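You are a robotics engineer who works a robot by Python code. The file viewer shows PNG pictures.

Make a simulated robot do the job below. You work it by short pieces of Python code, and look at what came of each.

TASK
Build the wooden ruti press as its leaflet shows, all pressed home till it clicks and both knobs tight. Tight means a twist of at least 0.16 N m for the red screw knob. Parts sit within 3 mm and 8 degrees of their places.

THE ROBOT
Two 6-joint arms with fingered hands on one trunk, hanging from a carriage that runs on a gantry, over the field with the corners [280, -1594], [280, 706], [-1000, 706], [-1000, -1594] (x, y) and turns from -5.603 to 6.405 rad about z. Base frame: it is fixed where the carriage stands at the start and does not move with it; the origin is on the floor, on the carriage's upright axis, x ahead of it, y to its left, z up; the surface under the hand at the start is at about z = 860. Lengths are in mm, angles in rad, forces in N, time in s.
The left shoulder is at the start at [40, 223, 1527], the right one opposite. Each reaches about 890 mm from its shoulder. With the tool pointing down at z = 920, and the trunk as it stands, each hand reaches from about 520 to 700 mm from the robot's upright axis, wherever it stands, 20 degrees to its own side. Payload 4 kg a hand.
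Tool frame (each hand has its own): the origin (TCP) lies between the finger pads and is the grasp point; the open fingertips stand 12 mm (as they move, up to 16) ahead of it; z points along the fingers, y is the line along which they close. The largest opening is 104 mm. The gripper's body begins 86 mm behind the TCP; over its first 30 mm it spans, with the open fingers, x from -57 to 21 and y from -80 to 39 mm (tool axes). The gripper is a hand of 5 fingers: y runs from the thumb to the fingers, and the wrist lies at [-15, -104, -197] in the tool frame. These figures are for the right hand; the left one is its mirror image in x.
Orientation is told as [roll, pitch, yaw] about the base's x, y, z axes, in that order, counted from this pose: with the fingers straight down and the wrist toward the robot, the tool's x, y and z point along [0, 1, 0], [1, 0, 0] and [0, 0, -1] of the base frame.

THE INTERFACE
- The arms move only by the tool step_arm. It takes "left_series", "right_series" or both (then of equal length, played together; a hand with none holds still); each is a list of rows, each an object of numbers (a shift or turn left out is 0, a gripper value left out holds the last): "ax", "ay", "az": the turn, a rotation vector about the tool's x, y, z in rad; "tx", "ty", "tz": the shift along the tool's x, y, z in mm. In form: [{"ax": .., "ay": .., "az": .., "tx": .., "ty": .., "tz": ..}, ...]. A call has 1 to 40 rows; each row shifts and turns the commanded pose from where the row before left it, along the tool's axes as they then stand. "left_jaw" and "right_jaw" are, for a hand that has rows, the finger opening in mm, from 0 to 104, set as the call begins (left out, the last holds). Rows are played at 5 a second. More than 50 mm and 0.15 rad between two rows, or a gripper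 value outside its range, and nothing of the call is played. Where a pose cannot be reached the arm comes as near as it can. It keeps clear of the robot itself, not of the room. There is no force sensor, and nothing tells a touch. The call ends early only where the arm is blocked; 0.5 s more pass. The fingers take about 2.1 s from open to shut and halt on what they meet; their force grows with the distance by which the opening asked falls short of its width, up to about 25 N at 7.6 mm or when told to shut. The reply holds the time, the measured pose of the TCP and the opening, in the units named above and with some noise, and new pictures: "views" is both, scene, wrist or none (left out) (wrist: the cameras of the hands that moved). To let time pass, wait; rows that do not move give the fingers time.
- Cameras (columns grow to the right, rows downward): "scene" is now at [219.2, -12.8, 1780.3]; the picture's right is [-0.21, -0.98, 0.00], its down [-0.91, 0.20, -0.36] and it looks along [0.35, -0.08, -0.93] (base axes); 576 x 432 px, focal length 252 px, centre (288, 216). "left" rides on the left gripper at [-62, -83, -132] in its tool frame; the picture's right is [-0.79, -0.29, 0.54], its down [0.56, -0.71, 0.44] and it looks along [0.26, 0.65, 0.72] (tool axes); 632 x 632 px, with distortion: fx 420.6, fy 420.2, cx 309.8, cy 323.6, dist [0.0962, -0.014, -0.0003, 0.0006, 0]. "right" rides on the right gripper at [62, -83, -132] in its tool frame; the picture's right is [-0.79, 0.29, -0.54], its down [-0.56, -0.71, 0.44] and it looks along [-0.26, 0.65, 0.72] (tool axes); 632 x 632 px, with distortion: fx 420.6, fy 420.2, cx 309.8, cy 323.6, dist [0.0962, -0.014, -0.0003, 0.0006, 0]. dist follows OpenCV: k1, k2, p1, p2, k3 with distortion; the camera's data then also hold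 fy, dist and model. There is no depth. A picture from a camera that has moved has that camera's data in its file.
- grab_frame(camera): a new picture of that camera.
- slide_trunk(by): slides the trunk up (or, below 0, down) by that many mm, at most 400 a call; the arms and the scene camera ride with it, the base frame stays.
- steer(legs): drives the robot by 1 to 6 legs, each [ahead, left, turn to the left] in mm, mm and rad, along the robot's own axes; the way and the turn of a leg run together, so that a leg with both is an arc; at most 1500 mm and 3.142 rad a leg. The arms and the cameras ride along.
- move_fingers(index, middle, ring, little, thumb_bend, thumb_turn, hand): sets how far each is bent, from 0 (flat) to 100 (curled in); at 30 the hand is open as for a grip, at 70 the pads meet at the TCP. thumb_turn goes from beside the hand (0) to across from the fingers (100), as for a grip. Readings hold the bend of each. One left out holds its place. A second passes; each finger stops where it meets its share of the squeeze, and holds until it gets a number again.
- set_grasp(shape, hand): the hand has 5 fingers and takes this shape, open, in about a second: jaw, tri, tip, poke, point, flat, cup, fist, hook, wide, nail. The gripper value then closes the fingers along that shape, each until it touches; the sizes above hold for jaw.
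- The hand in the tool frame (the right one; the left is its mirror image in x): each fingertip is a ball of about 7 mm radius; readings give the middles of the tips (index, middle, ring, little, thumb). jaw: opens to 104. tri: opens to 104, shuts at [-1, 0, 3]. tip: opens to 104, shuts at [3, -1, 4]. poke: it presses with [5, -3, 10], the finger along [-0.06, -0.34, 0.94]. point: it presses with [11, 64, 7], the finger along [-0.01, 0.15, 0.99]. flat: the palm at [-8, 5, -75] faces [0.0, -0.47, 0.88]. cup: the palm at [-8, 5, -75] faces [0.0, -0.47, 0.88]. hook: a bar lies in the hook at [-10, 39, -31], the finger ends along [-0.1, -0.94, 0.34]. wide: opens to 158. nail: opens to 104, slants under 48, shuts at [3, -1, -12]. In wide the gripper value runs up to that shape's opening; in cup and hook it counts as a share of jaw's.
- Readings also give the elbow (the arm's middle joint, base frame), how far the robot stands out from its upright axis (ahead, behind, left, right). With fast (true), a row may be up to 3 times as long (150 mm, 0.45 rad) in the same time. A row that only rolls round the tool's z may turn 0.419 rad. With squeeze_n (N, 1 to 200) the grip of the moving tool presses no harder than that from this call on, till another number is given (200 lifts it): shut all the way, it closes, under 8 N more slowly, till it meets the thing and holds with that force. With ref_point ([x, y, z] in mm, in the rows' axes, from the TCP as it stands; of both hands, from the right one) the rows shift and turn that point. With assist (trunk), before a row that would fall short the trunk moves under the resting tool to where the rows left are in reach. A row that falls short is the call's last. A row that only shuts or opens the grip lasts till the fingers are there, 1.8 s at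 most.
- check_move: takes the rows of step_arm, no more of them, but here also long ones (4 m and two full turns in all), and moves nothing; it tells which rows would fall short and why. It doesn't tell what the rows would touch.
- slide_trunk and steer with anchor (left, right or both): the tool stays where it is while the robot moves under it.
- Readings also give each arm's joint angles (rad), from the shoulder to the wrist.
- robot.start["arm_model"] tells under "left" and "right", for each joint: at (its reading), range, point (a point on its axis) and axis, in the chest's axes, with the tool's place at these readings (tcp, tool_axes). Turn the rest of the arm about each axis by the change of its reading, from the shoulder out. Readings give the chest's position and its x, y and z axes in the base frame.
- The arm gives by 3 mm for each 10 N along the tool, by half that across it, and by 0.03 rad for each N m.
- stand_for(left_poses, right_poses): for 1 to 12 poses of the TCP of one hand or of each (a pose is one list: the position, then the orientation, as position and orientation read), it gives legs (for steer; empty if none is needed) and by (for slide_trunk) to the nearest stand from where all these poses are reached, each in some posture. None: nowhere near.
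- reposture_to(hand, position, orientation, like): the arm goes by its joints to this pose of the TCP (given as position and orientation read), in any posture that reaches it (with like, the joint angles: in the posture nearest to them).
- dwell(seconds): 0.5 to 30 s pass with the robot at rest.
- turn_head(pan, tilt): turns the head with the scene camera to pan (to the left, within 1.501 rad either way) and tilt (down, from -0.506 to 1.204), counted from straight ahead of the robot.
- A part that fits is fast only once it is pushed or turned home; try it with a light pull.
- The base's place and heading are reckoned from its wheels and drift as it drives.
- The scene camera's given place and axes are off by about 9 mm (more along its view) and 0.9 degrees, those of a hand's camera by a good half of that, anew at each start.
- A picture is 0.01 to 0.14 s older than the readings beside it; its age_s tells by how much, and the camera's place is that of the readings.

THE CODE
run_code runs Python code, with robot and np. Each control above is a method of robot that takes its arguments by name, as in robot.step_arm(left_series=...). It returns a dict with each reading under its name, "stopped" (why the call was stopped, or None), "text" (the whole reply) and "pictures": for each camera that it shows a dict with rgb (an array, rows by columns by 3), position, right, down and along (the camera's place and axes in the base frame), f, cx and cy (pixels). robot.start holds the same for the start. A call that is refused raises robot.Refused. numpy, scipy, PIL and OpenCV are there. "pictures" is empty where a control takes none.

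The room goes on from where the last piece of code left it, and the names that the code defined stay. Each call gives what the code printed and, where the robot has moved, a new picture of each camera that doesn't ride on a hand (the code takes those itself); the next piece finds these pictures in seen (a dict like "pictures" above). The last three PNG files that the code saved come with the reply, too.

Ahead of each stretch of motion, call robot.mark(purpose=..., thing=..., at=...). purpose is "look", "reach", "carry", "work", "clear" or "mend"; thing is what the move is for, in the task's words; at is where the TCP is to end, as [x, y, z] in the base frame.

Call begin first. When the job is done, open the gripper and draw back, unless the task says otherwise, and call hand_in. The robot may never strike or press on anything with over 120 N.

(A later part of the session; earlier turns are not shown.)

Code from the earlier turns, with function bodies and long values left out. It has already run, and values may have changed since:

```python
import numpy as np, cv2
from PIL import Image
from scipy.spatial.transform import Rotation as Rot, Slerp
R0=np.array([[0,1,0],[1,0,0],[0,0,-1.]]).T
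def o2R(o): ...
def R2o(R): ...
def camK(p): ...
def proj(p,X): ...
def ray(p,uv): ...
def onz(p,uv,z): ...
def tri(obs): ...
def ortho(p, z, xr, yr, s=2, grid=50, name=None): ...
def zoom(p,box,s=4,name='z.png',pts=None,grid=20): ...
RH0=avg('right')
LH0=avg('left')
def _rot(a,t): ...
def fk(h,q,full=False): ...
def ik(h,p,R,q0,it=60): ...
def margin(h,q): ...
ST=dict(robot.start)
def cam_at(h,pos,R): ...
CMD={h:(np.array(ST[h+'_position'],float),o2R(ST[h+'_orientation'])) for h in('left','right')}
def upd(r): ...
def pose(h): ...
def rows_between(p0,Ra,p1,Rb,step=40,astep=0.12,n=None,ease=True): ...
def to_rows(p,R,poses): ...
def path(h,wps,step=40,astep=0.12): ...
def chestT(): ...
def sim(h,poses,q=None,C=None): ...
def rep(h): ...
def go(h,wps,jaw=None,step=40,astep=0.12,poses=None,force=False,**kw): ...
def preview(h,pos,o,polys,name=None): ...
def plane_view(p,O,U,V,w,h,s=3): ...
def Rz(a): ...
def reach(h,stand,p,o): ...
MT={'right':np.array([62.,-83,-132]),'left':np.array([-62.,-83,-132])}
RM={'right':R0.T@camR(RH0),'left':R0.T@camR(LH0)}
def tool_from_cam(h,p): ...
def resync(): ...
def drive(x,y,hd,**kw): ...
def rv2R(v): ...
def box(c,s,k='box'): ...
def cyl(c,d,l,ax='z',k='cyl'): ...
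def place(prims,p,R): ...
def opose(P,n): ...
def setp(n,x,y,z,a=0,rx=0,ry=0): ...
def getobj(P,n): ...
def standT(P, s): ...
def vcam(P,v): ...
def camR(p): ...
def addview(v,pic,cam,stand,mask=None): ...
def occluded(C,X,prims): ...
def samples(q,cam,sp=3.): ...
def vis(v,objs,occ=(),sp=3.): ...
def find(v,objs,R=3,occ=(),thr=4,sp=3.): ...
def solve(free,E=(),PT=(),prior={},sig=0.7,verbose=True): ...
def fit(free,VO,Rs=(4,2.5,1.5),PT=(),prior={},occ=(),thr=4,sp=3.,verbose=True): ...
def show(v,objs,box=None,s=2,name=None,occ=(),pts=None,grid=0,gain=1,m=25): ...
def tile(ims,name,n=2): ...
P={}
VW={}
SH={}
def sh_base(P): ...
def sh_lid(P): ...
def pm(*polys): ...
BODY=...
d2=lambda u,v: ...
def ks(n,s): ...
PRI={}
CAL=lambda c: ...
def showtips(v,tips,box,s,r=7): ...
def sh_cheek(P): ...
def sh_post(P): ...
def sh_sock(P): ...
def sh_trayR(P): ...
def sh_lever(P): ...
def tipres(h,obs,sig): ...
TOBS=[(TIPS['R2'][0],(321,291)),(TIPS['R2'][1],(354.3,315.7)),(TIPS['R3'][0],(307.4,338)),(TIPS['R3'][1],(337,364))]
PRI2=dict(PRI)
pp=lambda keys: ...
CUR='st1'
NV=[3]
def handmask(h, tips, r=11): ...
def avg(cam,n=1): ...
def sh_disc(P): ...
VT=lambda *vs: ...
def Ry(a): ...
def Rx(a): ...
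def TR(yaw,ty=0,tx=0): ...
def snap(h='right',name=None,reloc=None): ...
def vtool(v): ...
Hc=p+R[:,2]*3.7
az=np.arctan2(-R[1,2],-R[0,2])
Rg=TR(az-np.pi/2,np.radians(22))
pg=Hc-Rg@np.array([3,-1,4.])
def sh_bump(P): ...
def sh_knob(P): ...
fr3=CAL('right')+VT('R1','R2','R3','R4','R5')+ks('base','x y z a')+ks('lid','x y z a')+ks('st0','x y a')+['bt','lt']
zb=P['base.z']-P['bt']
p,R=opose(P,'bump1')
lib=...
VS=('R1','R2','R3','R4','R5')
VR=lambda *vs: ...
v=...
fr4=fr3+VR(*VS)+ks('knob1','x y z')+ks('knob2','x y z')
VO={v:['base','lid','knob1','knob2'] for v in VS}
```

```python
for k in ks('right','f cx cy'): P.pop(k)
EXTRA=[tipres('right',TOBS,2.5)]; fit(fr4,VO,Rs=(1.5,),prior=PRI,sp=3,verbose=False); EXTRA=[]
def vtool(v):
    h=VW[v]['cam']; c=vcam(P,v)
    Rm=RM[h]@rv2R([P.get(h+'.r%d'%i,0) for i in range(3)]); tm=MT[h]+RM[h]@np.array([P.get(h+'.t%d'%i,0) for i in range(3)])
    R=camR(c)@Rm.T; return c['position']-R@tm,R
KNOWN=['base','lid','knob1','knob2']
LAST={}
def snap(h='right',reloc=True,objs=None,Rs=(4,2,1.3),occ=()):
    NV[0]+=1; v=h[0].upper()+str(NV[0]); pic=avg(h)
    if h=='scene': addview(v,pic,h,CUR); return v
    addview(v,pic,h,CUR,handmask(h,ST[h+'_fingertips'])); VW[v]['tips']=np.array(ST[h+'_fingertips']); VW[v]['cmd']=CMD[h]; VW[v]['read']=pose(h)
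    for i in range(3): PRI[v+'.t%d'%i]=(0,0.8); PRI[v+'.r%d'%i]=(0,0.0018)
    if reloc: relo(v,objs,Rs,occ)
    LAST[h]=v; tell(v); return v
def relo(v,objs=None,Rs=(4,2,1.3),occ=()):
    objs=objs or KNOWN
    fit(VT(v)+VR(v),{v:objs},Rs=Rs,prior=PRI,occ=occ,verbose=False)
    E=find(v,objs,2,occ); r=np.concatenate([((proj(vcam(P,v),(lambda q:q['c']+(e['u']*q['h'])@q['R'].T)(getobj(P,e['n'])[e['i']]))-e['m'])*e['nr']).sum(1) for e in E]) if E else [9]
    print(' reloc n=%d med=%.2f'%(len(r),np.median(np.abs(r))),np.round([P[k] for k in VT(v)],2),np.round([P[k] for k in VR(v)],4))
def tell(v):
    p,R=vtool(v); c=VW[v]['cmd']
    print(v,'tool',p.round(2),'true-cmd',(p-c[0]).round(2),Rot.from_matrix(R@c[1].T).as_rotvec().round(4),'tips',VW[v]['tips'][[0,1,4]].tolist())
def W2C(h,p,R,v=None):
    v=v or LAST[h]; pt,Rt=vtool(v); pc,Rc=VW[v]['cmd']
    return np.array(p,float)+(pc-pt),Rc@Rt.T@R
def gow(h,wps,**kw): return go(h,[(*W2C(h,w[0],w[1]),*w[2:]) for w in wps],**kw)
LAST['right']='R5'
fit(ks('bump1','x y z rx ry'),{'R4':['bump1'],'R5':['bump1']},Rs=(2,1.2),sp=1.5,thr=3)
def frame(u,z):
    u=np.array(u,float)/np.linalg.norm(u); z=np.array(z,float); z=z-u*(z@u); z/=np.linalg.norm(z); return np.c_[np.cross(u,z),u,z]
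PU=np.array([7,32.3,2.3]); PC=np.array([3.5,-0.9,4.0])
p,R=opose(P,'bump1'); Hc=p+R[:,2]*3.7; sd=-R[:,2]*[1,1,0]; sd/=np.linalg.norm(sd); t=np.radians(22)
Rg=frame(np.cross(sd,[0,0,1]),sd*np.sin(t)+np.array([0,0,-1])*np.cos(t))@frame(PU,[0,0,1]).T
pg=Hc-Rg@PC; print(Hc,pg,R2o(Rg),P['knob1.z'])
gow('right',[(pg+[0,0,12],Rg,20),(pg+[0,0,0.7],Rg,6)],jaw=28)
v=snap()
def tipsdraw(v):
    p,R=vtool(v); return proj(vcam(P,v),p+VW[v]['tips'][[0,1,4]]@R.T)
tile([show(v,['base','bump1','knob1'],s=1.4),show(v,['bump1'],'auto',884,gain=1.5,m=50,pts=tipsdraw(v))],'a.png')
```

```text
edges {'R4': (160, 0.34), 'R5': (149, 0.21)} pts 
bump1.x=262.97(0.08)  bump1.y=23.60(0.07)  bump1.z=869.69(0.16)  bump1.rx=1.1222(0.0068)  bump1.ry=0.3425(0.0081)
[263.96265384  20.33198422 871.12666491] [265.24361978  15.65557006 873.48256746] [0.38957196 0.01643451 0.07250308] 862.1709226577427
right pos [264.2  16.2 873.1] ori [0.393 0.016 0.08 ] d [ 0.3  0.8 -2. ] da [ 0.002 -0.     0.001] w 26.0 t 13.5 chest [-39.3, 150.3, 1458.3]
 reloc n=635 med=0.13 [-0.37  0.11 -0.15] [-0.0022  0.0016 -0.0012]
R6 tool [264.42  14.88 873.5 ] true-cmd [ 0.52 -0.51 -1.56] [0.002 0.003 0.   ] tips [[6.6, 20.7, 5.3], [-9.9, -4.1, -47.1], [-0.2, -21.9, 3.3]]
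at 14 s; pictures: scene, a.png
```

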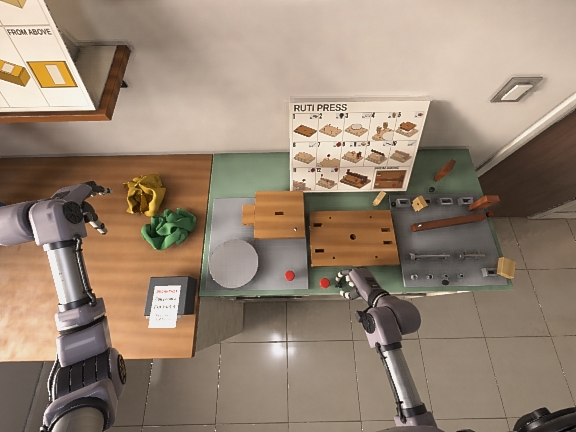

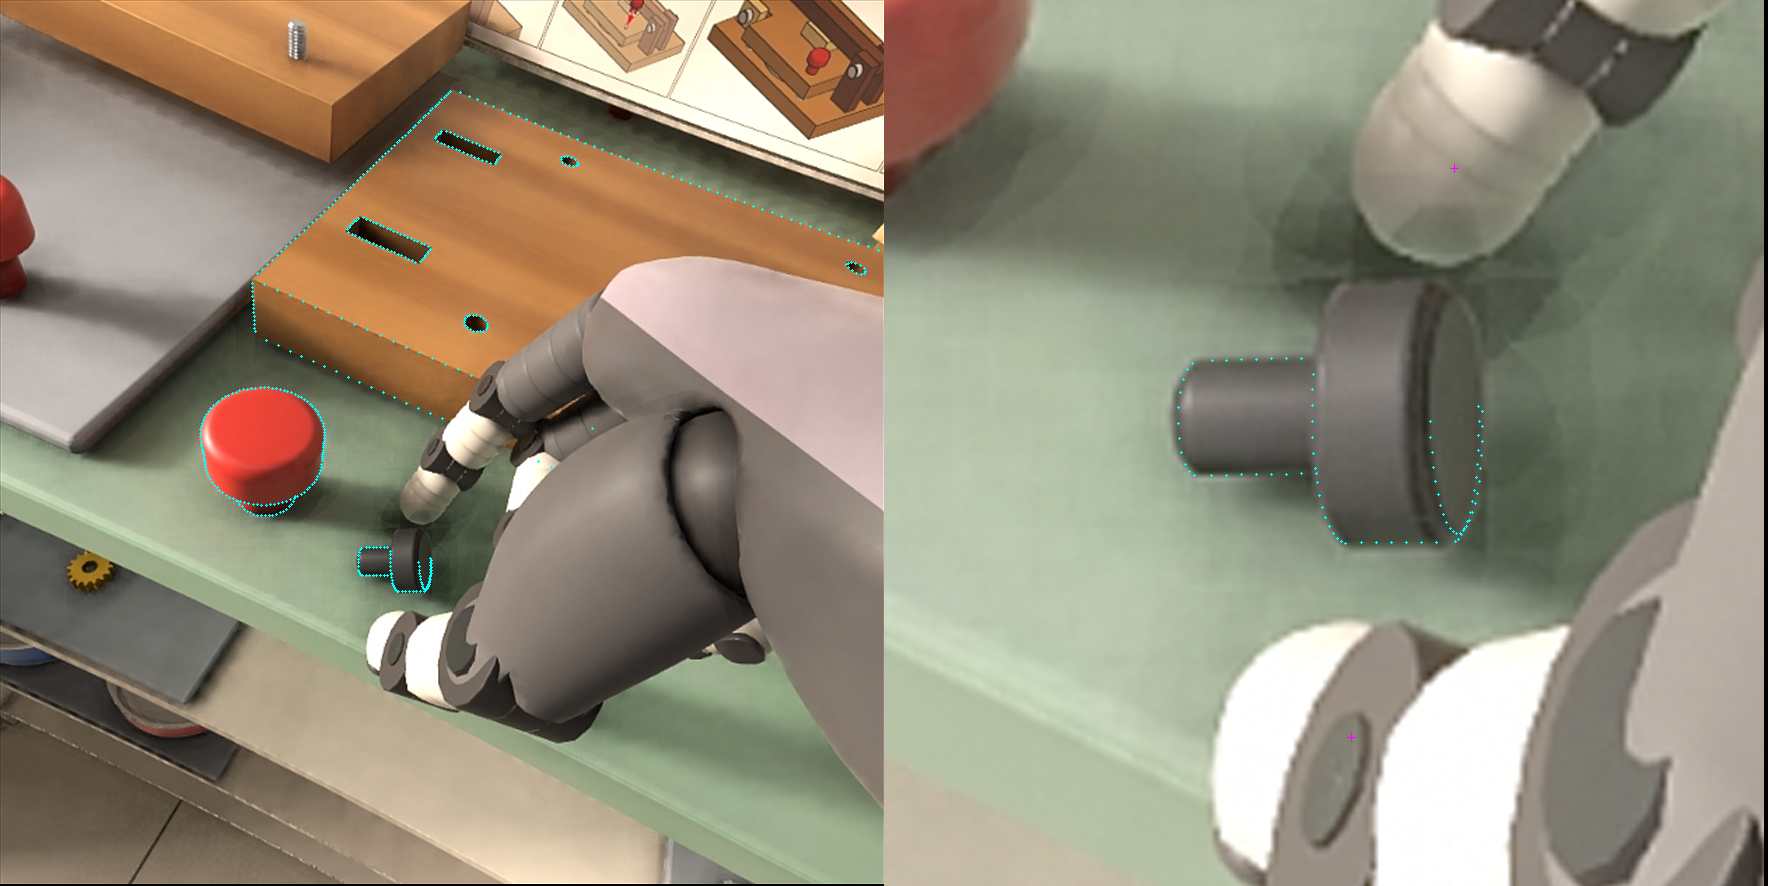

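```python
print(onz(vcam(P,'R6'),(443,83),863))
pt,Rt=vtool('R6'); print('head in tool',Rt.T@(Hc-pt))
def grip(h,jaw,sq=None,n=1):
    a={h+'_series':[dict(tx=0.)]*n,h+'_jaw':jaw}
    if sq: a['squeeze_n']=sq
    r=upd(robot.step_arm(**a)); print('grip',r['stopped'],ST[h+'_gripper_width'],np.array(ST[h+'_fingertips'])[[0,1,4]].tolist(),'t',ST['clock']); return r
grip('right',0,8)
def held(v,n):
    p,R=vtool(v); po,Ro=opose(P,n); return R.T@(po-p),R.T@Ro
def setpose(n,p,R):
    z=R[:,2]; ax=np.cross([0,0,1],z); s=np.linalg.norm(ax); rv=ax/s*np.arctan2(s,z[2]) if s>1e-9 else (np.zeros(3) if z[2]>0 else np.array([np.pi,0,0]))
    M=rv2R(rv).T@R; setp(n,*p,np.arctan2(M[1,0],M[0,0]),rv[0],rv[1])
def carry(v,n,H):
    p,R=vtool(v); setpose(n,p+R@H[0],R@H[1])
H=held('R6','bump1')
robot.mark(purpose='carry',thing='black bumper',at=[349,36,895])
gow('right',[(pg+[0,0,16],Rg,8),(pg+[5,0,45],Rg,30)])
v=snap(); carry(v,'bump1',H)
tile([show(v,['base','bump1','knob1'],s=1.4),show(v,['bump1'],'auto',884,gain=1.5,m=40,pts=tipsdraw(v))],'a.png')
zoom(VW['R6']['pic'],(410,50,480,110),12,'b.png',grid=10);
```

```text
[[635.80090759  25.60062206 863.        ]]
head in tool [4.14595761 0.02558926 4.2917178 ]
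grip None 12.6 [[5.9, 10.7, 4.3], [-10.0, -3.5, -52.0], [-1.8, -15.0, 2.7]] t 14.8
right pos [269.6  15.9 919. ] ori [0.392 0.019 0.073] d [-0.1 -0.3 -1. ] da [0.004 0.006 0.   ] w 12.3 t 16.8 chest [-39.2, 150.2, 1458.4]
 reloc n=741 med=0.17 [ 0.16 -0.02 -0.65] [0.0022 0.0018 0.0009]
R7 tool [270.44  15.01 917.82] true-cmd [ 0.72 -1.16 -2.22] [ 0.0076  0.0045 -0.0017] tips [[5.9, 10.7, 4.3], [-9.9, -2.9, -58.2], [-0.5, -15.5, 3.2]]
at 17 s; pictures: scene, a.png, b.png
```

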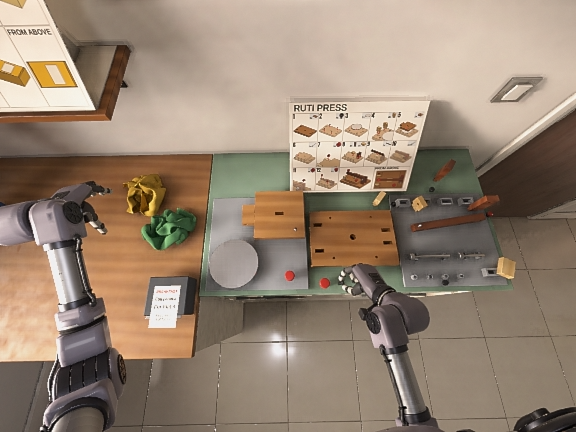

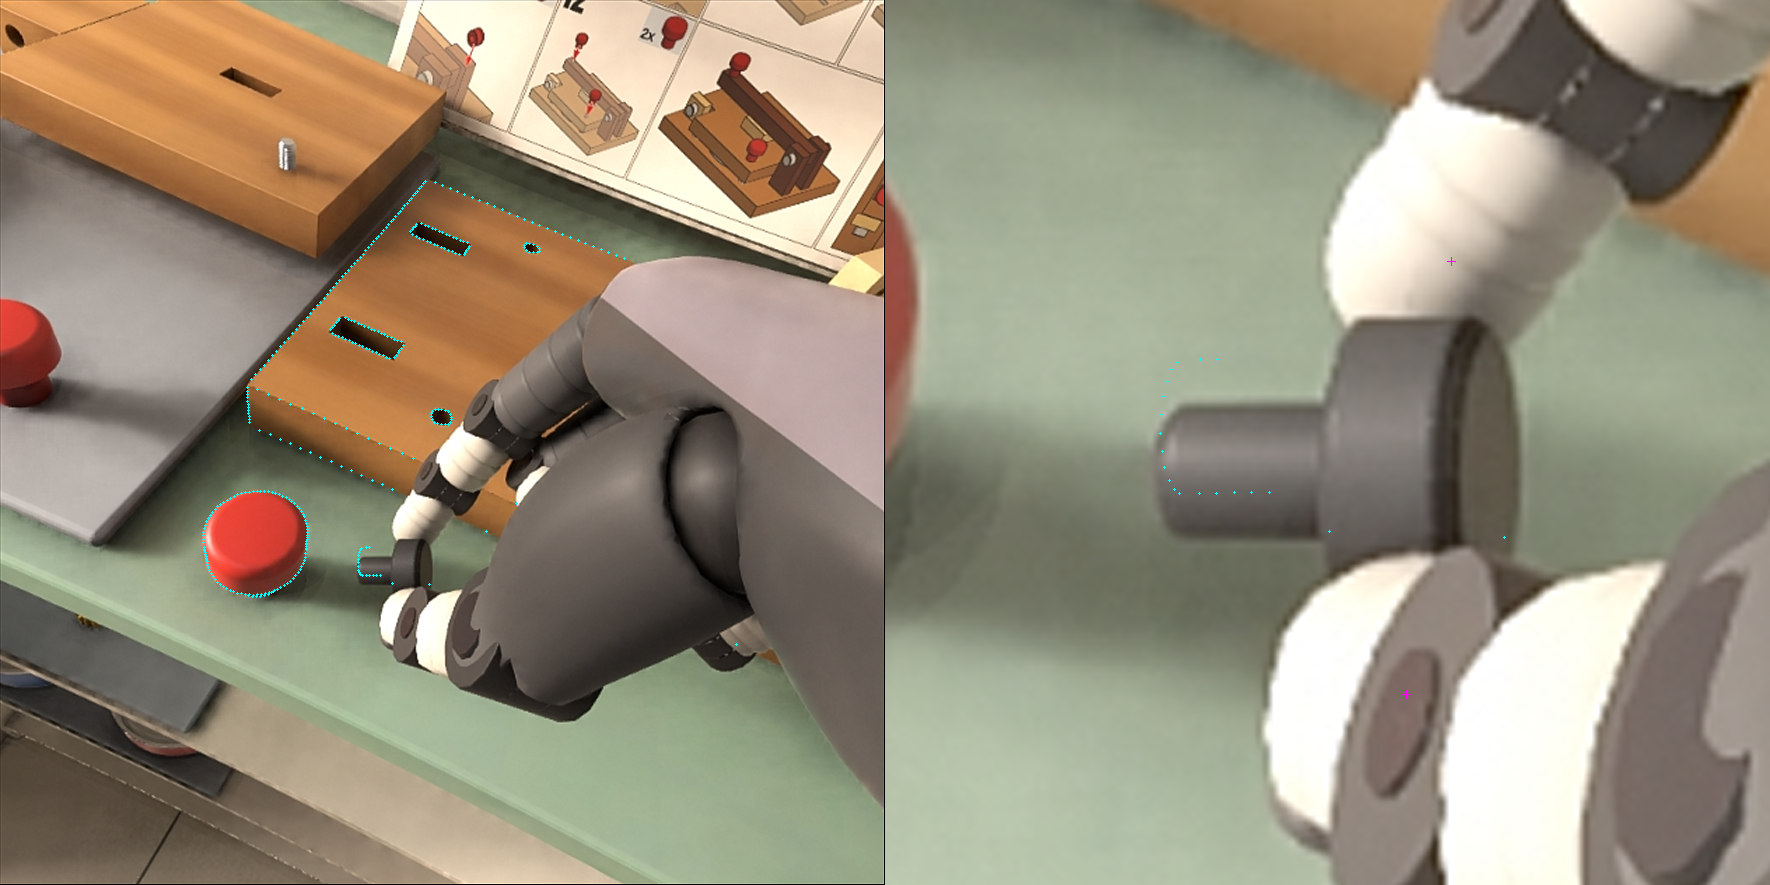

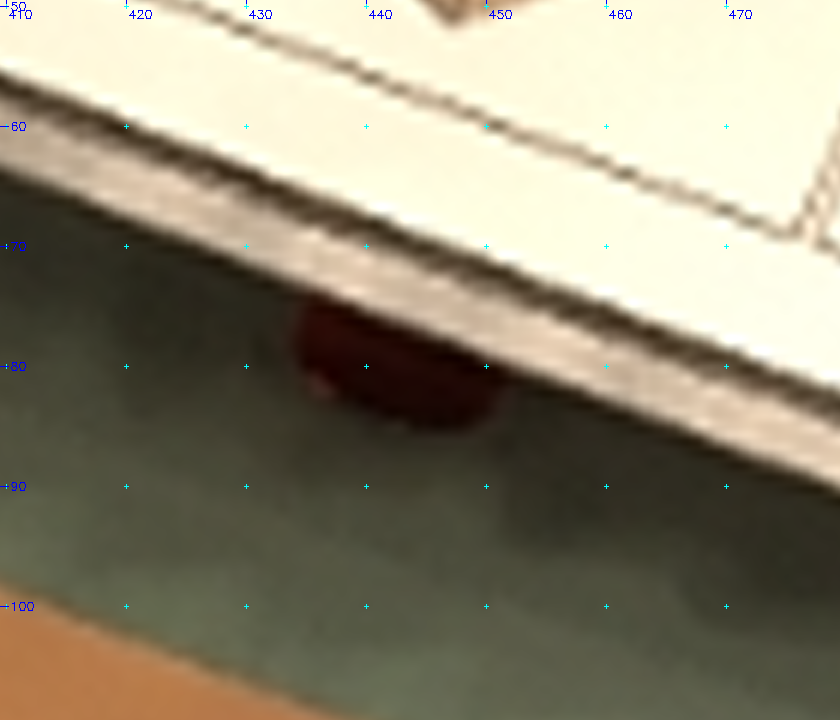

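```python
def thumbmask(h,tips,r=8.5):
    m=np.zeros((632,632),np.uint8); cv2.fillPoly(m,[np.array(BODY,np.int32)],1)
    c=cam_at('right',np.zeros(3),np.eye(3)); t=np.array(tips,float)[4]*([-1,1,1] if h=='left' else 1)
    u=proj(c,t)[0]+[-3,4]; rr=int(420*r/np.linalg.norm(t-MT['right'])); u=tuple(int(a) for a in u)
    cv2.line(m,u,(u[0]+45,u[1]+12),1,2*rr); cv2.line(m,(u[0]+50,u[1]+14),(375,490),1,2*rr+25)
    return m if h=='right' else np.ascontiguousarray(np.roll(m[:,::-1],-12,1))
def inhand(v,n,H,sp=(0.7,3,0.7),sr=0.1,Rs=(7,4,2,1.2),free='x y z rx ry',thr=3,extra_views=(),spc=1.5,occ=()):
    global EXTRA
    carry(v,n,H); pt,Rt=vtool(v); m0=VW[v]['mask']; VW[v]['mask']=thumbmask(VW[v]['cam'],VW[v]['tips'])
    def g(Q):
        p,R=opose(Q,n); return np.r_[(Rt.T@(p-pt)-H[0])/sp,Rot.from_matrix(Rt.T@R@H[1].T).as_rotvec()/sr if ' a' in free else (Rt.T@R[:,2]-H[1][:,2])/sr]
    EXTRA=[g]
    try: fit(ks(n,free),{w:[n] for w in (v,*extra_views)},Rs=Rs,sp=spc,thr=thr,occ=occ)
    finally: EXTRA=[]
    H2=held(v,n); print('in hand',H2[0].round(2),'axis',H2[1][:,2].round(3),'change',(H2[0]-H[0]).round(2),np.degrees(Rot.from_matrix(H2[1]@H[1].T).as_rotvec()).round(1))
    im=show(v,[n],'auto',800,gain=1.5,m=18); VW[v]['mask']=m0
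    return H2,im
fit(ks('bump1','x y z rx ry')+['ml','mh','md','ms','mf'],{'R5':['bump1']} if False else {},Rs=(),verbose=False)
carry('R6','bump1',H); m0=VW['R6']['mask']; VW['R6']['mask']=thumbmask('right',VW['R6']['tips'])
fit(ks('bump1','x y z rx ry')+['ml','mh','md','ms','mf'],{v:['bump1'] for v in('R4','R5','R6')},Rs=(2,1.2),sp=1.5,thr=3)
VW['R6']['mask']=m0; H=held('R6','bump1')
H,im=inhand('R7','bump1',H); Image.fromarray(im).save('a.png')
print('head centre in tool',H[0]+H[1][:,2]*3.7)
def hole(i):
    p,R=opose(P,'base'); return p+R@np.array({1:(70,70,0),2:(-70,70,0),3:(70,-70,0),4:(-70,-70,0)}[i])
def upright(H,yaw):
    # tool pose (rotation) with the part's axis vertical, pinch line heading as at this yaw
    R=TR(yaw); a=R@H[1][:,2]; ax=np.cross(a,[0,0,1]); return rv2R(ax/np.linalg.norm(ax)*np.arctan2(np.linalg.norm(ax),a[2]))@R
for i in(2,4):
  for yaw in(0.4,0.8,1.2,1.57,1.9):
    Ri=upright(H,yaw); pi_=hole(i)+[0,0,30]-Ri@H[0]
    print(i,yaw,sim('right',path('right',[(pi_,Ri)])),(pi_+Ri@MT['right']).round())
```

```text
edges {'R4': (160, 0.37), 'R5': (148, 0.23), 'R6': (238, 0.34)} pts 
bump1.x=262.94(0.07)  bump1.y=23.46(0.08)  bump1.z=869.83(0.12)  bump1.rx=1.1212(0.0050)  bump1.ry=0.3341(0.0062)  ml=10.92(0.14)  mh=7.33(0.09)  md=17.25(0.11)  ms=7.79(0.10)  mf=15.78(0.14)
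edges {'R7': (202, 0.38)} pts 
bump1.x=267.09(0.28)  bump1.y=22.74(0.05)  bump1.z=914.19(0.51)  bump1.rx=1.0544(0.0065)  bump1.ry=0.3828(0.0081)
in hand [ 5.92 -2.73  6.45] axis [-0.631  0.239 -0.738] change [-0.69 -2.01 -0.28] [ 3.4 -3.7 -1. ]
head centre in tool [ 3.5823747  -1.84732504  3.72177432]
2 0.4 {'margin': np.float64(0.0), 'err': np.float64(61.8), 'jump': np.float64(0.52), 'q': array([-0.54, -0.33,  0.  ,  1.66, -1.79, -0.27,  0.82])} [203. 108. 967.]
2 0.8 {'margin': np.float64(0.04), 'err': np.float64(0.0), 'jump': np.float64(0.17), 'q': array([-0.57, -0.36,  0.  ,  2.  ,  0.28, -0.36, -1.43])} [186.  46. 967.]
2 1.2 {'margin': np.float64(0.27), 'err': np.float64(0.0), 'jump': np.float64(0.14), 'q': array([-0.55, -0.03,  0.  ,  2.07,  0.77, -0.62, -1.71])} [195. -18. 967.]
2 1.57 {'margin': np.float64(0.33), 'err': np.float64(0.0), 'jump': np.float64(0.14), 'q': array([-0.47,  0.24,  0.  ,  2.03,  1.16, -0.83, -1.92])} [225. -70. 967.]
2 1.9 {'margin': np.float64(0.35), 'err': np.float64(0.0), 'jump': np.float64(0.14), 'q': array([-0.34,  0.37,  0.  ,  1.91,  1.4 , -1.1 , -2.11])} [ 266. -105.  967.]
4 0.4 {'margin': np.float64(0.25), 'err': np.float64(0.0), 'jump': np.float64(0.35), 'q': array([-0.61,  0.07,  0.  ,  1.75, -1.33, -0.31,  0.76])} [203. -32. 967.]
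4 0.8 {'margin': np.float64(0.34), 'err': np.float64(0.0), 'jump': np.float64(0.1), 'q': array([-0.66,  0.16,  0.  ,  1.97,  0.16, -0.19, -0.81])} [187. -94. 967.]
4 1.2 {'margin': np.float64(0.36), 'err': np.float64(0.0), 'jump': np.float64(0.24), 'q': array([-0.69,  0.58,  0.  ,  2.03,  1.28, -0.27, -1.68])} [ 196. -158.  967.]
4 1.57 {'margin': np.float64(0.36), 'err': np.float64(0.1), 'jump': np.float64(0.22), 'q': array([-0.58,  0.82,  0.  ,  1.87,  1.99, -0.56, -2.31])} [ 225. -210.  967.]
4 1.9 {'margin': np.float64(0.36), 'err': np.float64(0.0), 'jump': np.float64(0.21), 'q': array([-0.41,  0.82,  0.  ,  1.71,  1.99, -0.99, -2.44])} [ 266. -245.  967.]
at 17 s; pictures: a.png
```

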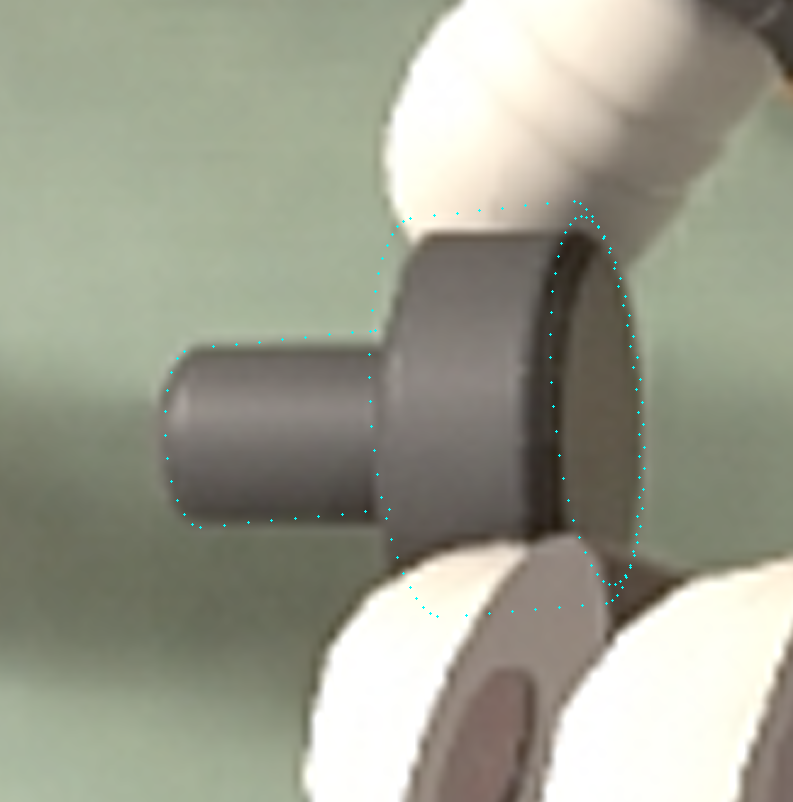

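```python
lib=lib.replace("    if k=='box':\n","""    if k=='scyl' and q.get('f',0)>0:
        f=q['f']; g=h-f; u,t=samples(dict(q,h=g,f=0),cam,sp); X=u*g; T=t*g; nn=np.cross(T,X-o); nn/=np.linalg.norm(nn,axis=1)[:,None]
        nn*=np.sign((nn*(X/g)).sum(1))[:,None]
        return (X+f*nn)/h,T/h
    if k=='box':
""").replace("def cyl(c,d,l,ax='z',k='cyl'): return dict(k=k,","def cyl(c,d,l,ax='z',k='cyl',f=0): return dict(k=k,f=f,").replace("[dict(k=q['k'],c=p+R@q['c']","[dict(k=q['k'],f=q.get('f',0),c=p+R@q['c']").replace("h=np.maximum(q['h']-0.25,0.05)","h=np.maximum(q['h']-0.25-0.3*q.get('f',0),0.05)")
lib=lib[:lib.index('def vtool')]+lib[lib.index('def occluded'):]
exec(lib)
def sh_bump(P): return [cyl((0,0,P['mh']/2),P['md'],P['mh'],k='scyl',f=1.3),cyl((0,0,-P['ml']/2+1),P['ms'],P['ml']+2,k='scyl',f=1.3)]
def sh_knob(P): return [cyl((0,0,P['nl']+P['nh']/2),P['nd'],P['nh'],k='scyl',f=2.5),cyl((0,0,P['nl']/2+1.5),P['ns'],P['nl']+3,k='scyl',f=1.5)]
SH.update(bump=sh_bump,knob=sh_knob); P.update(md=17.8,mh=8,ms=7.8,ml=11.3,nd=32,nh=13,ns=18,nl=17)
setp('bump1',262.94,23.46,869.83,0,1.12,0.334); VW['R6']['mask']=thumbmask('right',VW['R6']['tips'])
fit(ks('bump1','x y z rx ry')+['ml','mh','md','ms'],{v:['bump1'] for v in('R4','R5','R6')},Rs=(2,1.2),sp=1.5,thr=3)
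im0=show('R6',['bump1'],'auto',800,gain=1.5,m=18)
VW['R6']['mask']=m0; H=held('R6','bump1')
fit(ks('knob1','x y z')+ks('knob2','x y z')+['nl','nh','nd','ns'],{v:['knob1','knob2'] for v in('R3','R4','R5','R6','R7')},Rs=(2,1.2),sp=2)
H=(H[0]+[-0.3,-2.8,0],H[1])
H,im=inhand('R7','bump1',H,Rs=(3,2,1.2)); tile([im0,im],'a.png')
print('head centre in tool',H[0]+H[1][:,2]*4)
```

```text
edges {'R4': (80, 0.24), 'R5': (86, 0.17), 'R6': (133, 0.29)} pts 
bump1.x=262.75(0.10)  bump1.y=23.82(0.16)  bump1.z=869.86(0.17)  bump1.rx=1.1219(0.0155)  bump1.ry=0.3322(0.0201)  ml=11.22(0.26)  mh=8.12(0.28)  md=17.65(0.13)  ms=7.80(0.11)
edges {'R4': (192, 0.19), 'R5': (221, 0.21), 'R6': (175, 0.26), 'R7': (171, 0.21), 'R3': (181, 0.19)} pts 
knob1.x=269.31(0.07)  knob1.y=69.85(0.07)  knob1.z=861.19(0.17)  knob2.x=293.48(0.12)  knob2.y=181.10(0.20)  knob2.z=869.03(0.21)  nl=16.83(0.14)  nh=14.83(0.11)  nd=31.60(0.06)  ns=17.54(0.12)
edges {'R7': (121, 0.11)} pts 
bump1.x=266.22(0.29)  bump1.y=22.65(0.05)  bump1.z=913.94(0.53)  bump1.rx=1.1401(0.0091)  bump1.ry=0.3138(0.0110)
in hand [ 5.79 -3.6   6.69] axis [-0.691  0.175 -0.702] change [-0.87  0.08 -0.16] [-0.5  0.7  0.2]
head centre in tool [ 3.0229467  -2.89633364  3.88414679]
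at 17 s; pictures: a.png
```

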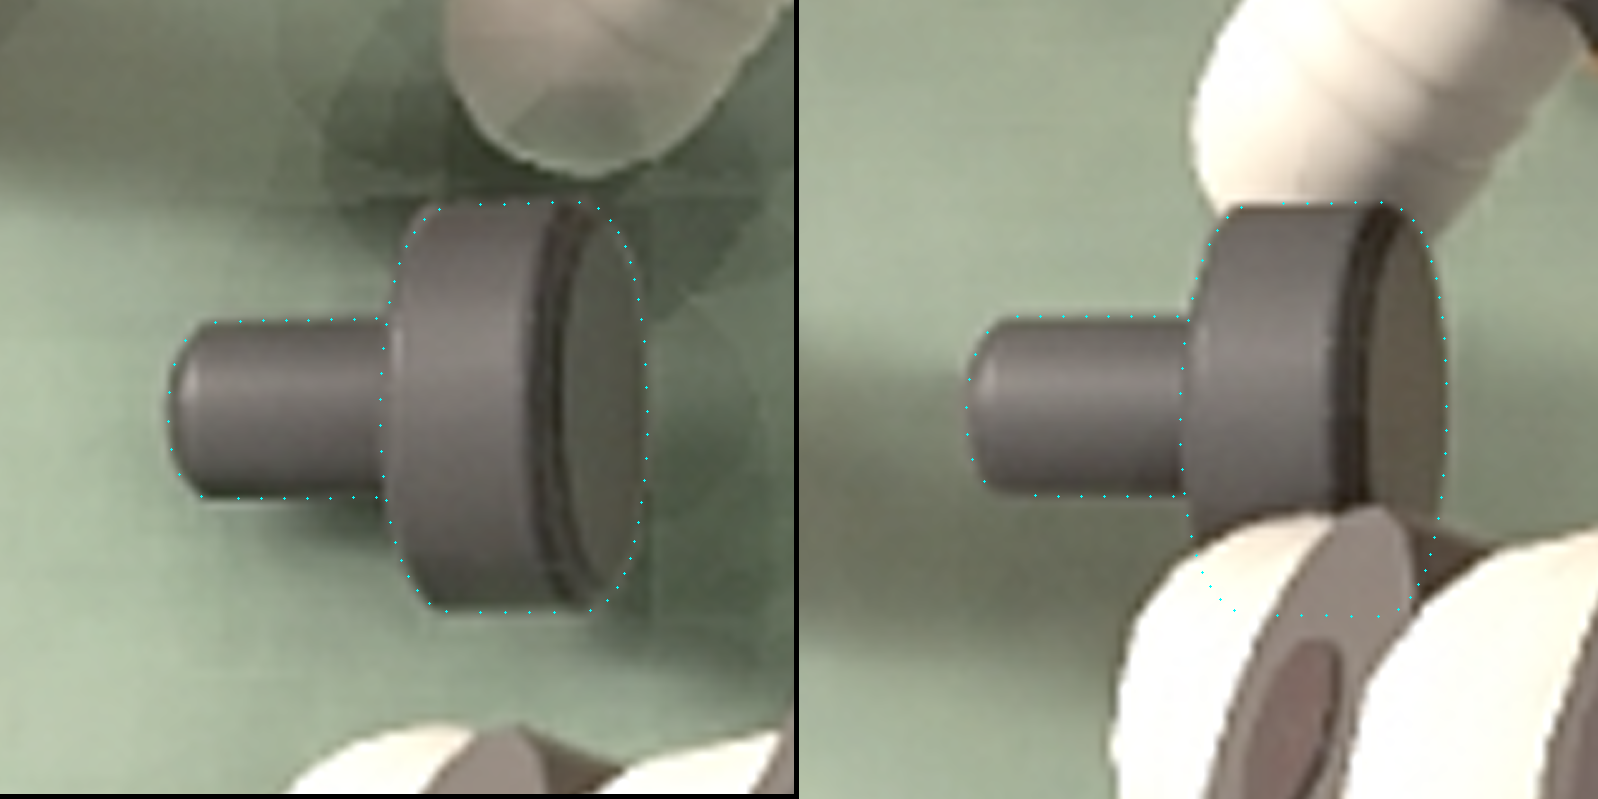

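```python
def toolcam(h):
    c=dict(RH0 if h=='right' else LH0); c['_R']=RM[h]@rv2R([P.get(h+'.r%d'%i,0) for i in range(3)]); c['position']=MT[h]+RM[h]@np.array([P.get(h+'.t%d'%i,0) for i in range(3)]); return c
def _mir(h,m): return m if h=='right' else np.ascontiguousarray(np.roll(m[:,::-1],-12,1))
def thumbmask(h,tips,r=9):
    m=np.zeros((632,632),np.uint8); cv2.fillPoly(m,[np.array(BODY,np.int32)],1); m=_mir(h,m).copy(); sg=1 if h=='right' else -1
    t=np.array(tips,float)[4]; u=proj(toolcam(h),t)[0]; rr=int(420*r/np.linalg.norm(t-MT[h])); u=tuple(int(a) for a in u)
    cv2.line(m,u,(u[0]+45*sg,u[1]+8),1,2*rr); cv2.line(m,(u[0]+55*sg,u[1]+14),(375 if sg>0 else 245,490),1,2*rr+25)
    return m
def handmask(h,tips,r=9):
    m=thumbmask(h,tips,r+1); c=toolcam(h); sg=1 if h=='right' else -1
    roots=[(455,235),(470,275),(490,300),(520,330)]
    for i,t in enumerate(np.array(tips,float)[:4]):
        uv=proj(c,t)[0]; rr=int(420*r/np.linalg.norm(t-MT[h])); ro=(roots[i][0] if sg>0 else 620-roots[i][0],roots[i][1])
        if abs(uv[0])>5000: continue
        u=tuple(int(a) for a in uv)
        if i<3 and t[2]>-20:
            mid=t+np.array([3*sg,min(28,max(0,(58-t[1])*0.6)),-35.]); w=tuple(int(a) for a in proj(c,mid)[0]); cv2.line(m,u,w,1,2*rr+6); cv2.line(m,w,ro,1,2*rr+18)
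        else: cv2.line(m,u,ro,1,2*rr+20)
    return cv2.dilate(m,np.ones((5,5),np.uint8))
Ri=upright(H,1.2); tp=hole(2)
robot.mark(purpose='carry',thing='black bumper',at=(tp-Ri@H[0]).round().tolist())
p1=tp+[0,0,17]-Ri@H[0]
pt,Rt=vtool('R7'); Rmid=Rt@rv2R(Rot.from_matrix(Rt.T@Ri).as_rotvec()*0.8)
gow('right',[(p1+[-12,-4,18],Rmid),(p1,Ri,8)])
v=snap(occ=['bump1'] and ())
H,im=inhand(v,'bump1',H,sp=(0.4,0.4,0.4),sr=0.05,Rs=(2,1.2))
p,R=opose(P,'bump1'); print('tip vs hole',p-R[:,2]*P['ml']-tp,'axis',R[:,2])
tile([show(v,['base','bump1','knob1','lid'],s=1.4),show(v,['bump1','base'],(240,360,340,460),8.8,gain=1.5)],'a.png')
```

```text
right pos [300.4  23.9 926.2] ori [-0.007 -0.229  0.476] d [-47.7 -14.9   8.3] da [ 0.539  0.557 -0.606] w 12.1 t 18.3 chest [-39.2, 150.3, 1458.4]
 reloc n=907 med=0.20 [ 1.15 -1.41  0.43] [ 0.0013 -0.0003  0.0007]
R8 tool [302.42  23.79 926.75] true-cmd [-45.71 -14.96   8.86] [ 0.5409  0.5593 -0.6035] tips [[5.9, 10.7, 4.3], [-9.9, -2.9, -58.2], [0.1, -15.0, 3.0]]
edges {'R8': (98, 0.13)} pts 
bump1.x=297.86(0.28)  bump1.y=28.52(0.06)  bump1.z=919.39(0.26)  bump1.rx=0.6846(0.0100)  bump1.ry=0.3456(0.0104)
in hand [ 6.32 -3.5   6.71] axis [-0.697  0.158 -0.7  ] change [0.53 0.1  0.02] [-0.9  0.4  0.5]
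tip vs hole [-5.44529535e+01 -5.26497957e-02  2.19653065e+01] axis [ 0.31274096 -0.61944016  0.7200604 ]
at 18 s; pictures: scene, a.png
```

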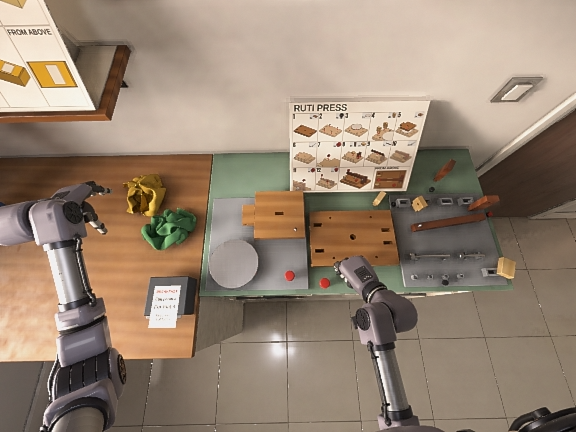

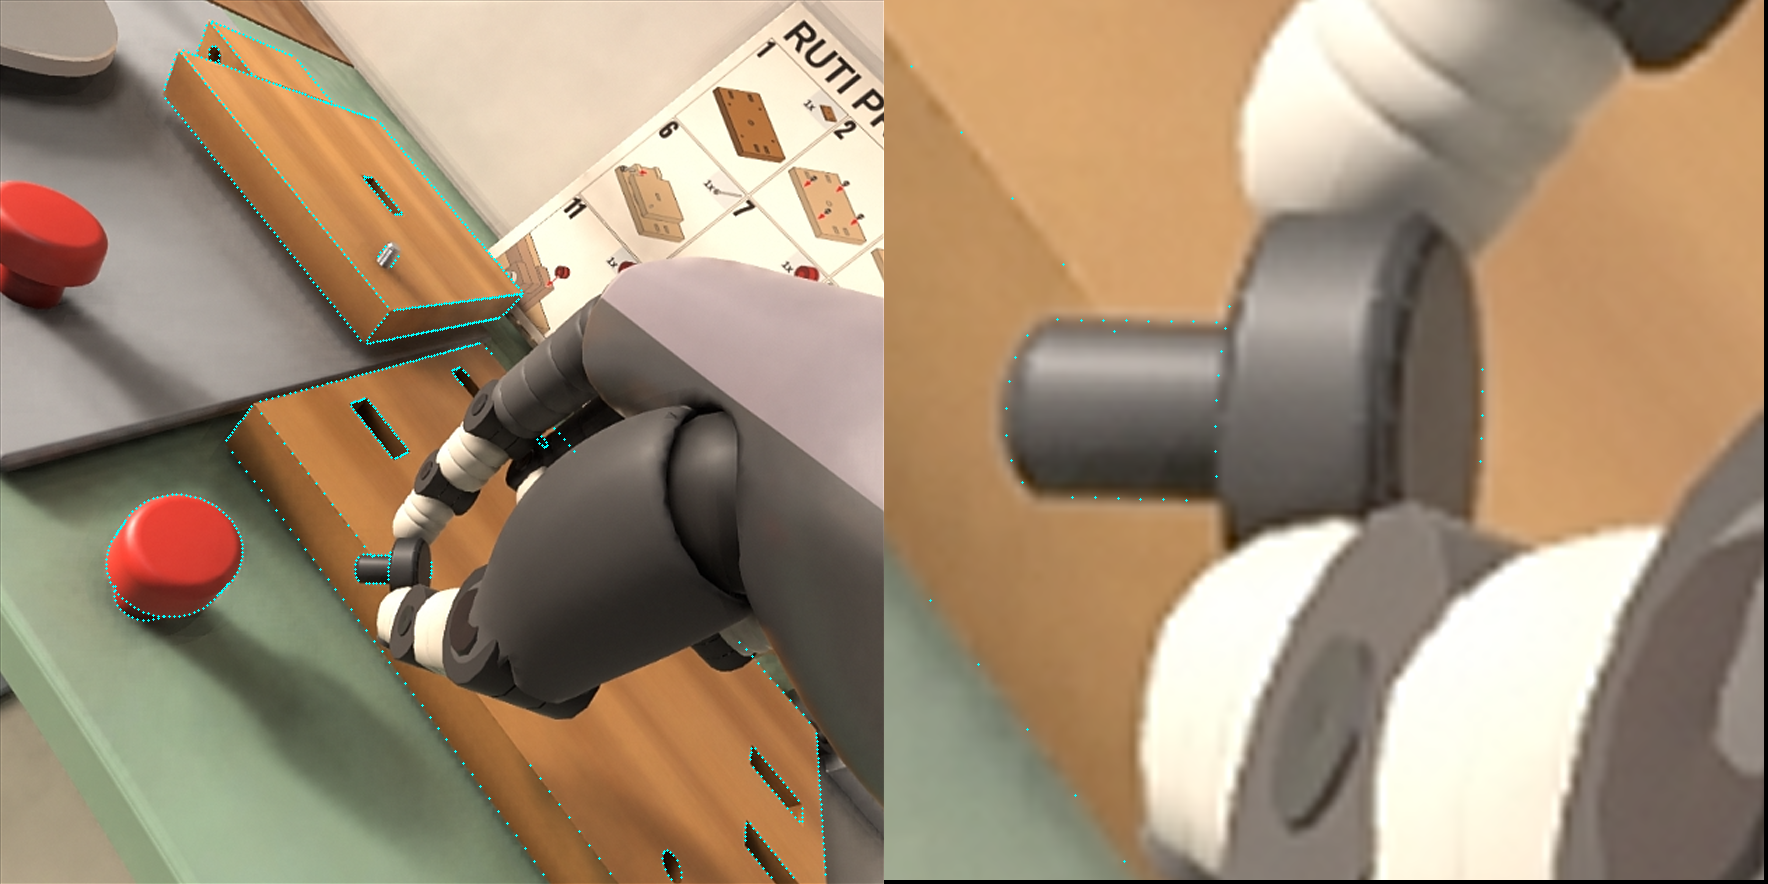

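```python
print(ST['right_joint angles'],ST['right_elbow'],{k:v for k,v in ST.items() if k in('stopped',)})
CMD['right']=tool_from_cam('right',VW['R8']['pic']); VW['R8']['cmd']=CMD['right']
def chk(h,wps,world=True,**kw):
    w=[(*W2C(h,x[0],x[1]),*x[2:]) for x in wps] if world else wps
    ps=path(h,w,**kw); t=robot.check_move(**{h+'_series':to_rows(*CMD[h],ps[:40])})['text']; print(sim(h,ps),len(ps),'\n   ',t.split('\n'+h+' fingertips')[0]); 
for i,yaw in((2,1.2),(2,1.5),(2,1.8),(4,1.2),(4,0.8)):
    Ri=upright(H,yaw); p1=hole(i)+[0,0,17]-Ri@H[0]
    print(i,yaw); chk('right',[(p1+[0,0,10],Ri),(p1-[0,0,17],Ri)])
```

```text
[-0.609, -0.171, 0.0, 2.149, 0.278, -0.737, -0.564] [-133.7, -36.5, 1162.3] {'stopped': None}
2 1.2
{'margin': np.float64(0.2), 'err': np.float64(0.0), 'jump': np.float64(0.14), 'q': array([-0.54, -0.12,  0.  ,  1.97,  0.71, -0.52, -1.85])} 10 
    right hand would fall short: row 1, 2, 3, 4, 5, 6, 7, 8, 9, 10 (row 1: the arm would meet the robot's body; short by 6.0 mm and 0.105 rad; another posture of the arm reaches the last pose; with assist the robot looks for a place from which the rows are in reach)
2 1.5
{'margin': np.float64(0.24), 'err': np.float64(0.0), 'jump': np.float64(0.15), 'q': array([-0.49,  0.09,  0.  ,  1.96,  1.02, -0.71, -2.03])} 11 
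    every row is in reach
2 1.8
{'margin': np.float64(0.26), 'err': np.float64(0.0), 'jump': np.float64(0.14), 'q': array([-0.4 ,  0.26,  0.  ,  1.9 ,  1.26, -0.93, -2.21])} 13 
    every row is in reach
4 1.2
{'margin': np.float64(0.28), 'err': np.float64(0.0), 'jump': np.float64(0.19), 'q': array([-0.64,  0.41,  0.  ,  1.95,  1.11, -0.28, -1.76])} 10 
    every row is in reach
4 0.8
{'margin': np.float64(0.25), 'err': np.float64(3.0), 'jump': np.float64(0.21), 'q': array([-0.61,  0.07,  0.  ,  1.76, -0.39, -0.07, -0.44])} 8 
    every row is in reach
at 18 s; pictures: scene
```

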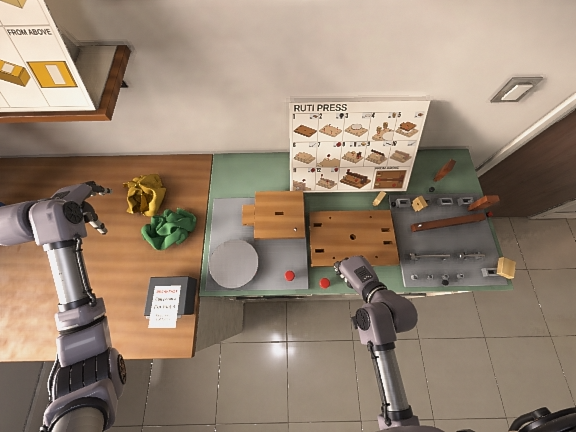

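```python
def precheck(a):
    t=robot.check_move(**a)['text']
    if 'every row is in reach' not in t: raise Exception(t[:600])
def go(h,wps,jaw=None,step=40,astep=0.13,poses=None,quiet=False,**kw):
    poses=poses if poses is not None else path(h,wps,step,astep)
    while poses:
        ch,poses=poses[:40],poses[40:]
        a={h+'_series':to_rows(*CMD[h],ch)}; precheck(a)
        if jaw is not None: a[h+'_jaw']=jaw
        r=upd(robot.step_arm(**a,**kw)); CMD[h]=ch[-1]; globals()['LR']=r
        p,R=pose(h)
        if r['stopped'] or np.linalg.norm(p-CMD[h][0])>14 or Rot.from_matrix(R.T@CMD[h][1]).magnitude()>0.1:
            print('STOPPED/SHORT',r['stopped']); print(r['text'][-700:]); CMD[h]=pose(h); break
    if not quiet: rep(h)
    return r
Ri=upright(H,1.5); p1=tp+[0,0,17]-Ri@H[0]
pt,Rt=vtool('R8')
gow('right',[(p1+[0,0,10],Ri),(p1,Ri,10)])
v=snap()
H,im=inhand(v,'bump1',H,sp=(0.3,0.3,0.3),sr=0.05,Rs=(2,1.2))
p,R=opose(P,'bump1'); print('tip vs hole',p-R[:,2]*P['ml']-tp,'axis',R[:,2])
tile([show(v,['base','bump1','knob1','lid'],s=1.4),show(v,['bump1','base'],(220,360,320,460),8.8,gain=1.5)],'a.png')
```

```text
right pos [347.2  37.7 915. ] ori [-0.779 -0.158  1.566] d [-0.2 -1.  -0.5] da [0.001 0.004 0.002] w 12.1 t 20.9 chest [-39.2, 150.4, 1458.4]
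 reloc n=553 med=0.29 [-0.43  1.32  0.23] [ 0.0025 -0.0005 -0.0005]
R9 tool [346.64  39.24 915.89] true-cmd [-0.73  0.54  0.35] [0.0015 0.0032 0.0024] tips [[5.9, 10.7, 4.3], [-9.9, -2.9, -58.2], [0.1, -15.0, 3.0]]
edges {'R9': (101, 0.14)} pts 
bump1.x=346.80(0.23)  bump1.y=37.19(0.16)  bump1.z=906.15(0.09)  bump1.rx=0.0035(0.0090)  bump1.ry=0.0093(0.0089)
in hand [ 6.42 -3.57  6.73] axis [-0.701  0.154 -0.696] change [ 0.1  -0.06  0.02] [-0.1  0.3  0.2]
tip vs hole [-2.10811971  1.7050309   5.57659354] axis [ 0.00932717 -0.00346178  0.99995051]
at 21 s; pictures: scene, a.png
```

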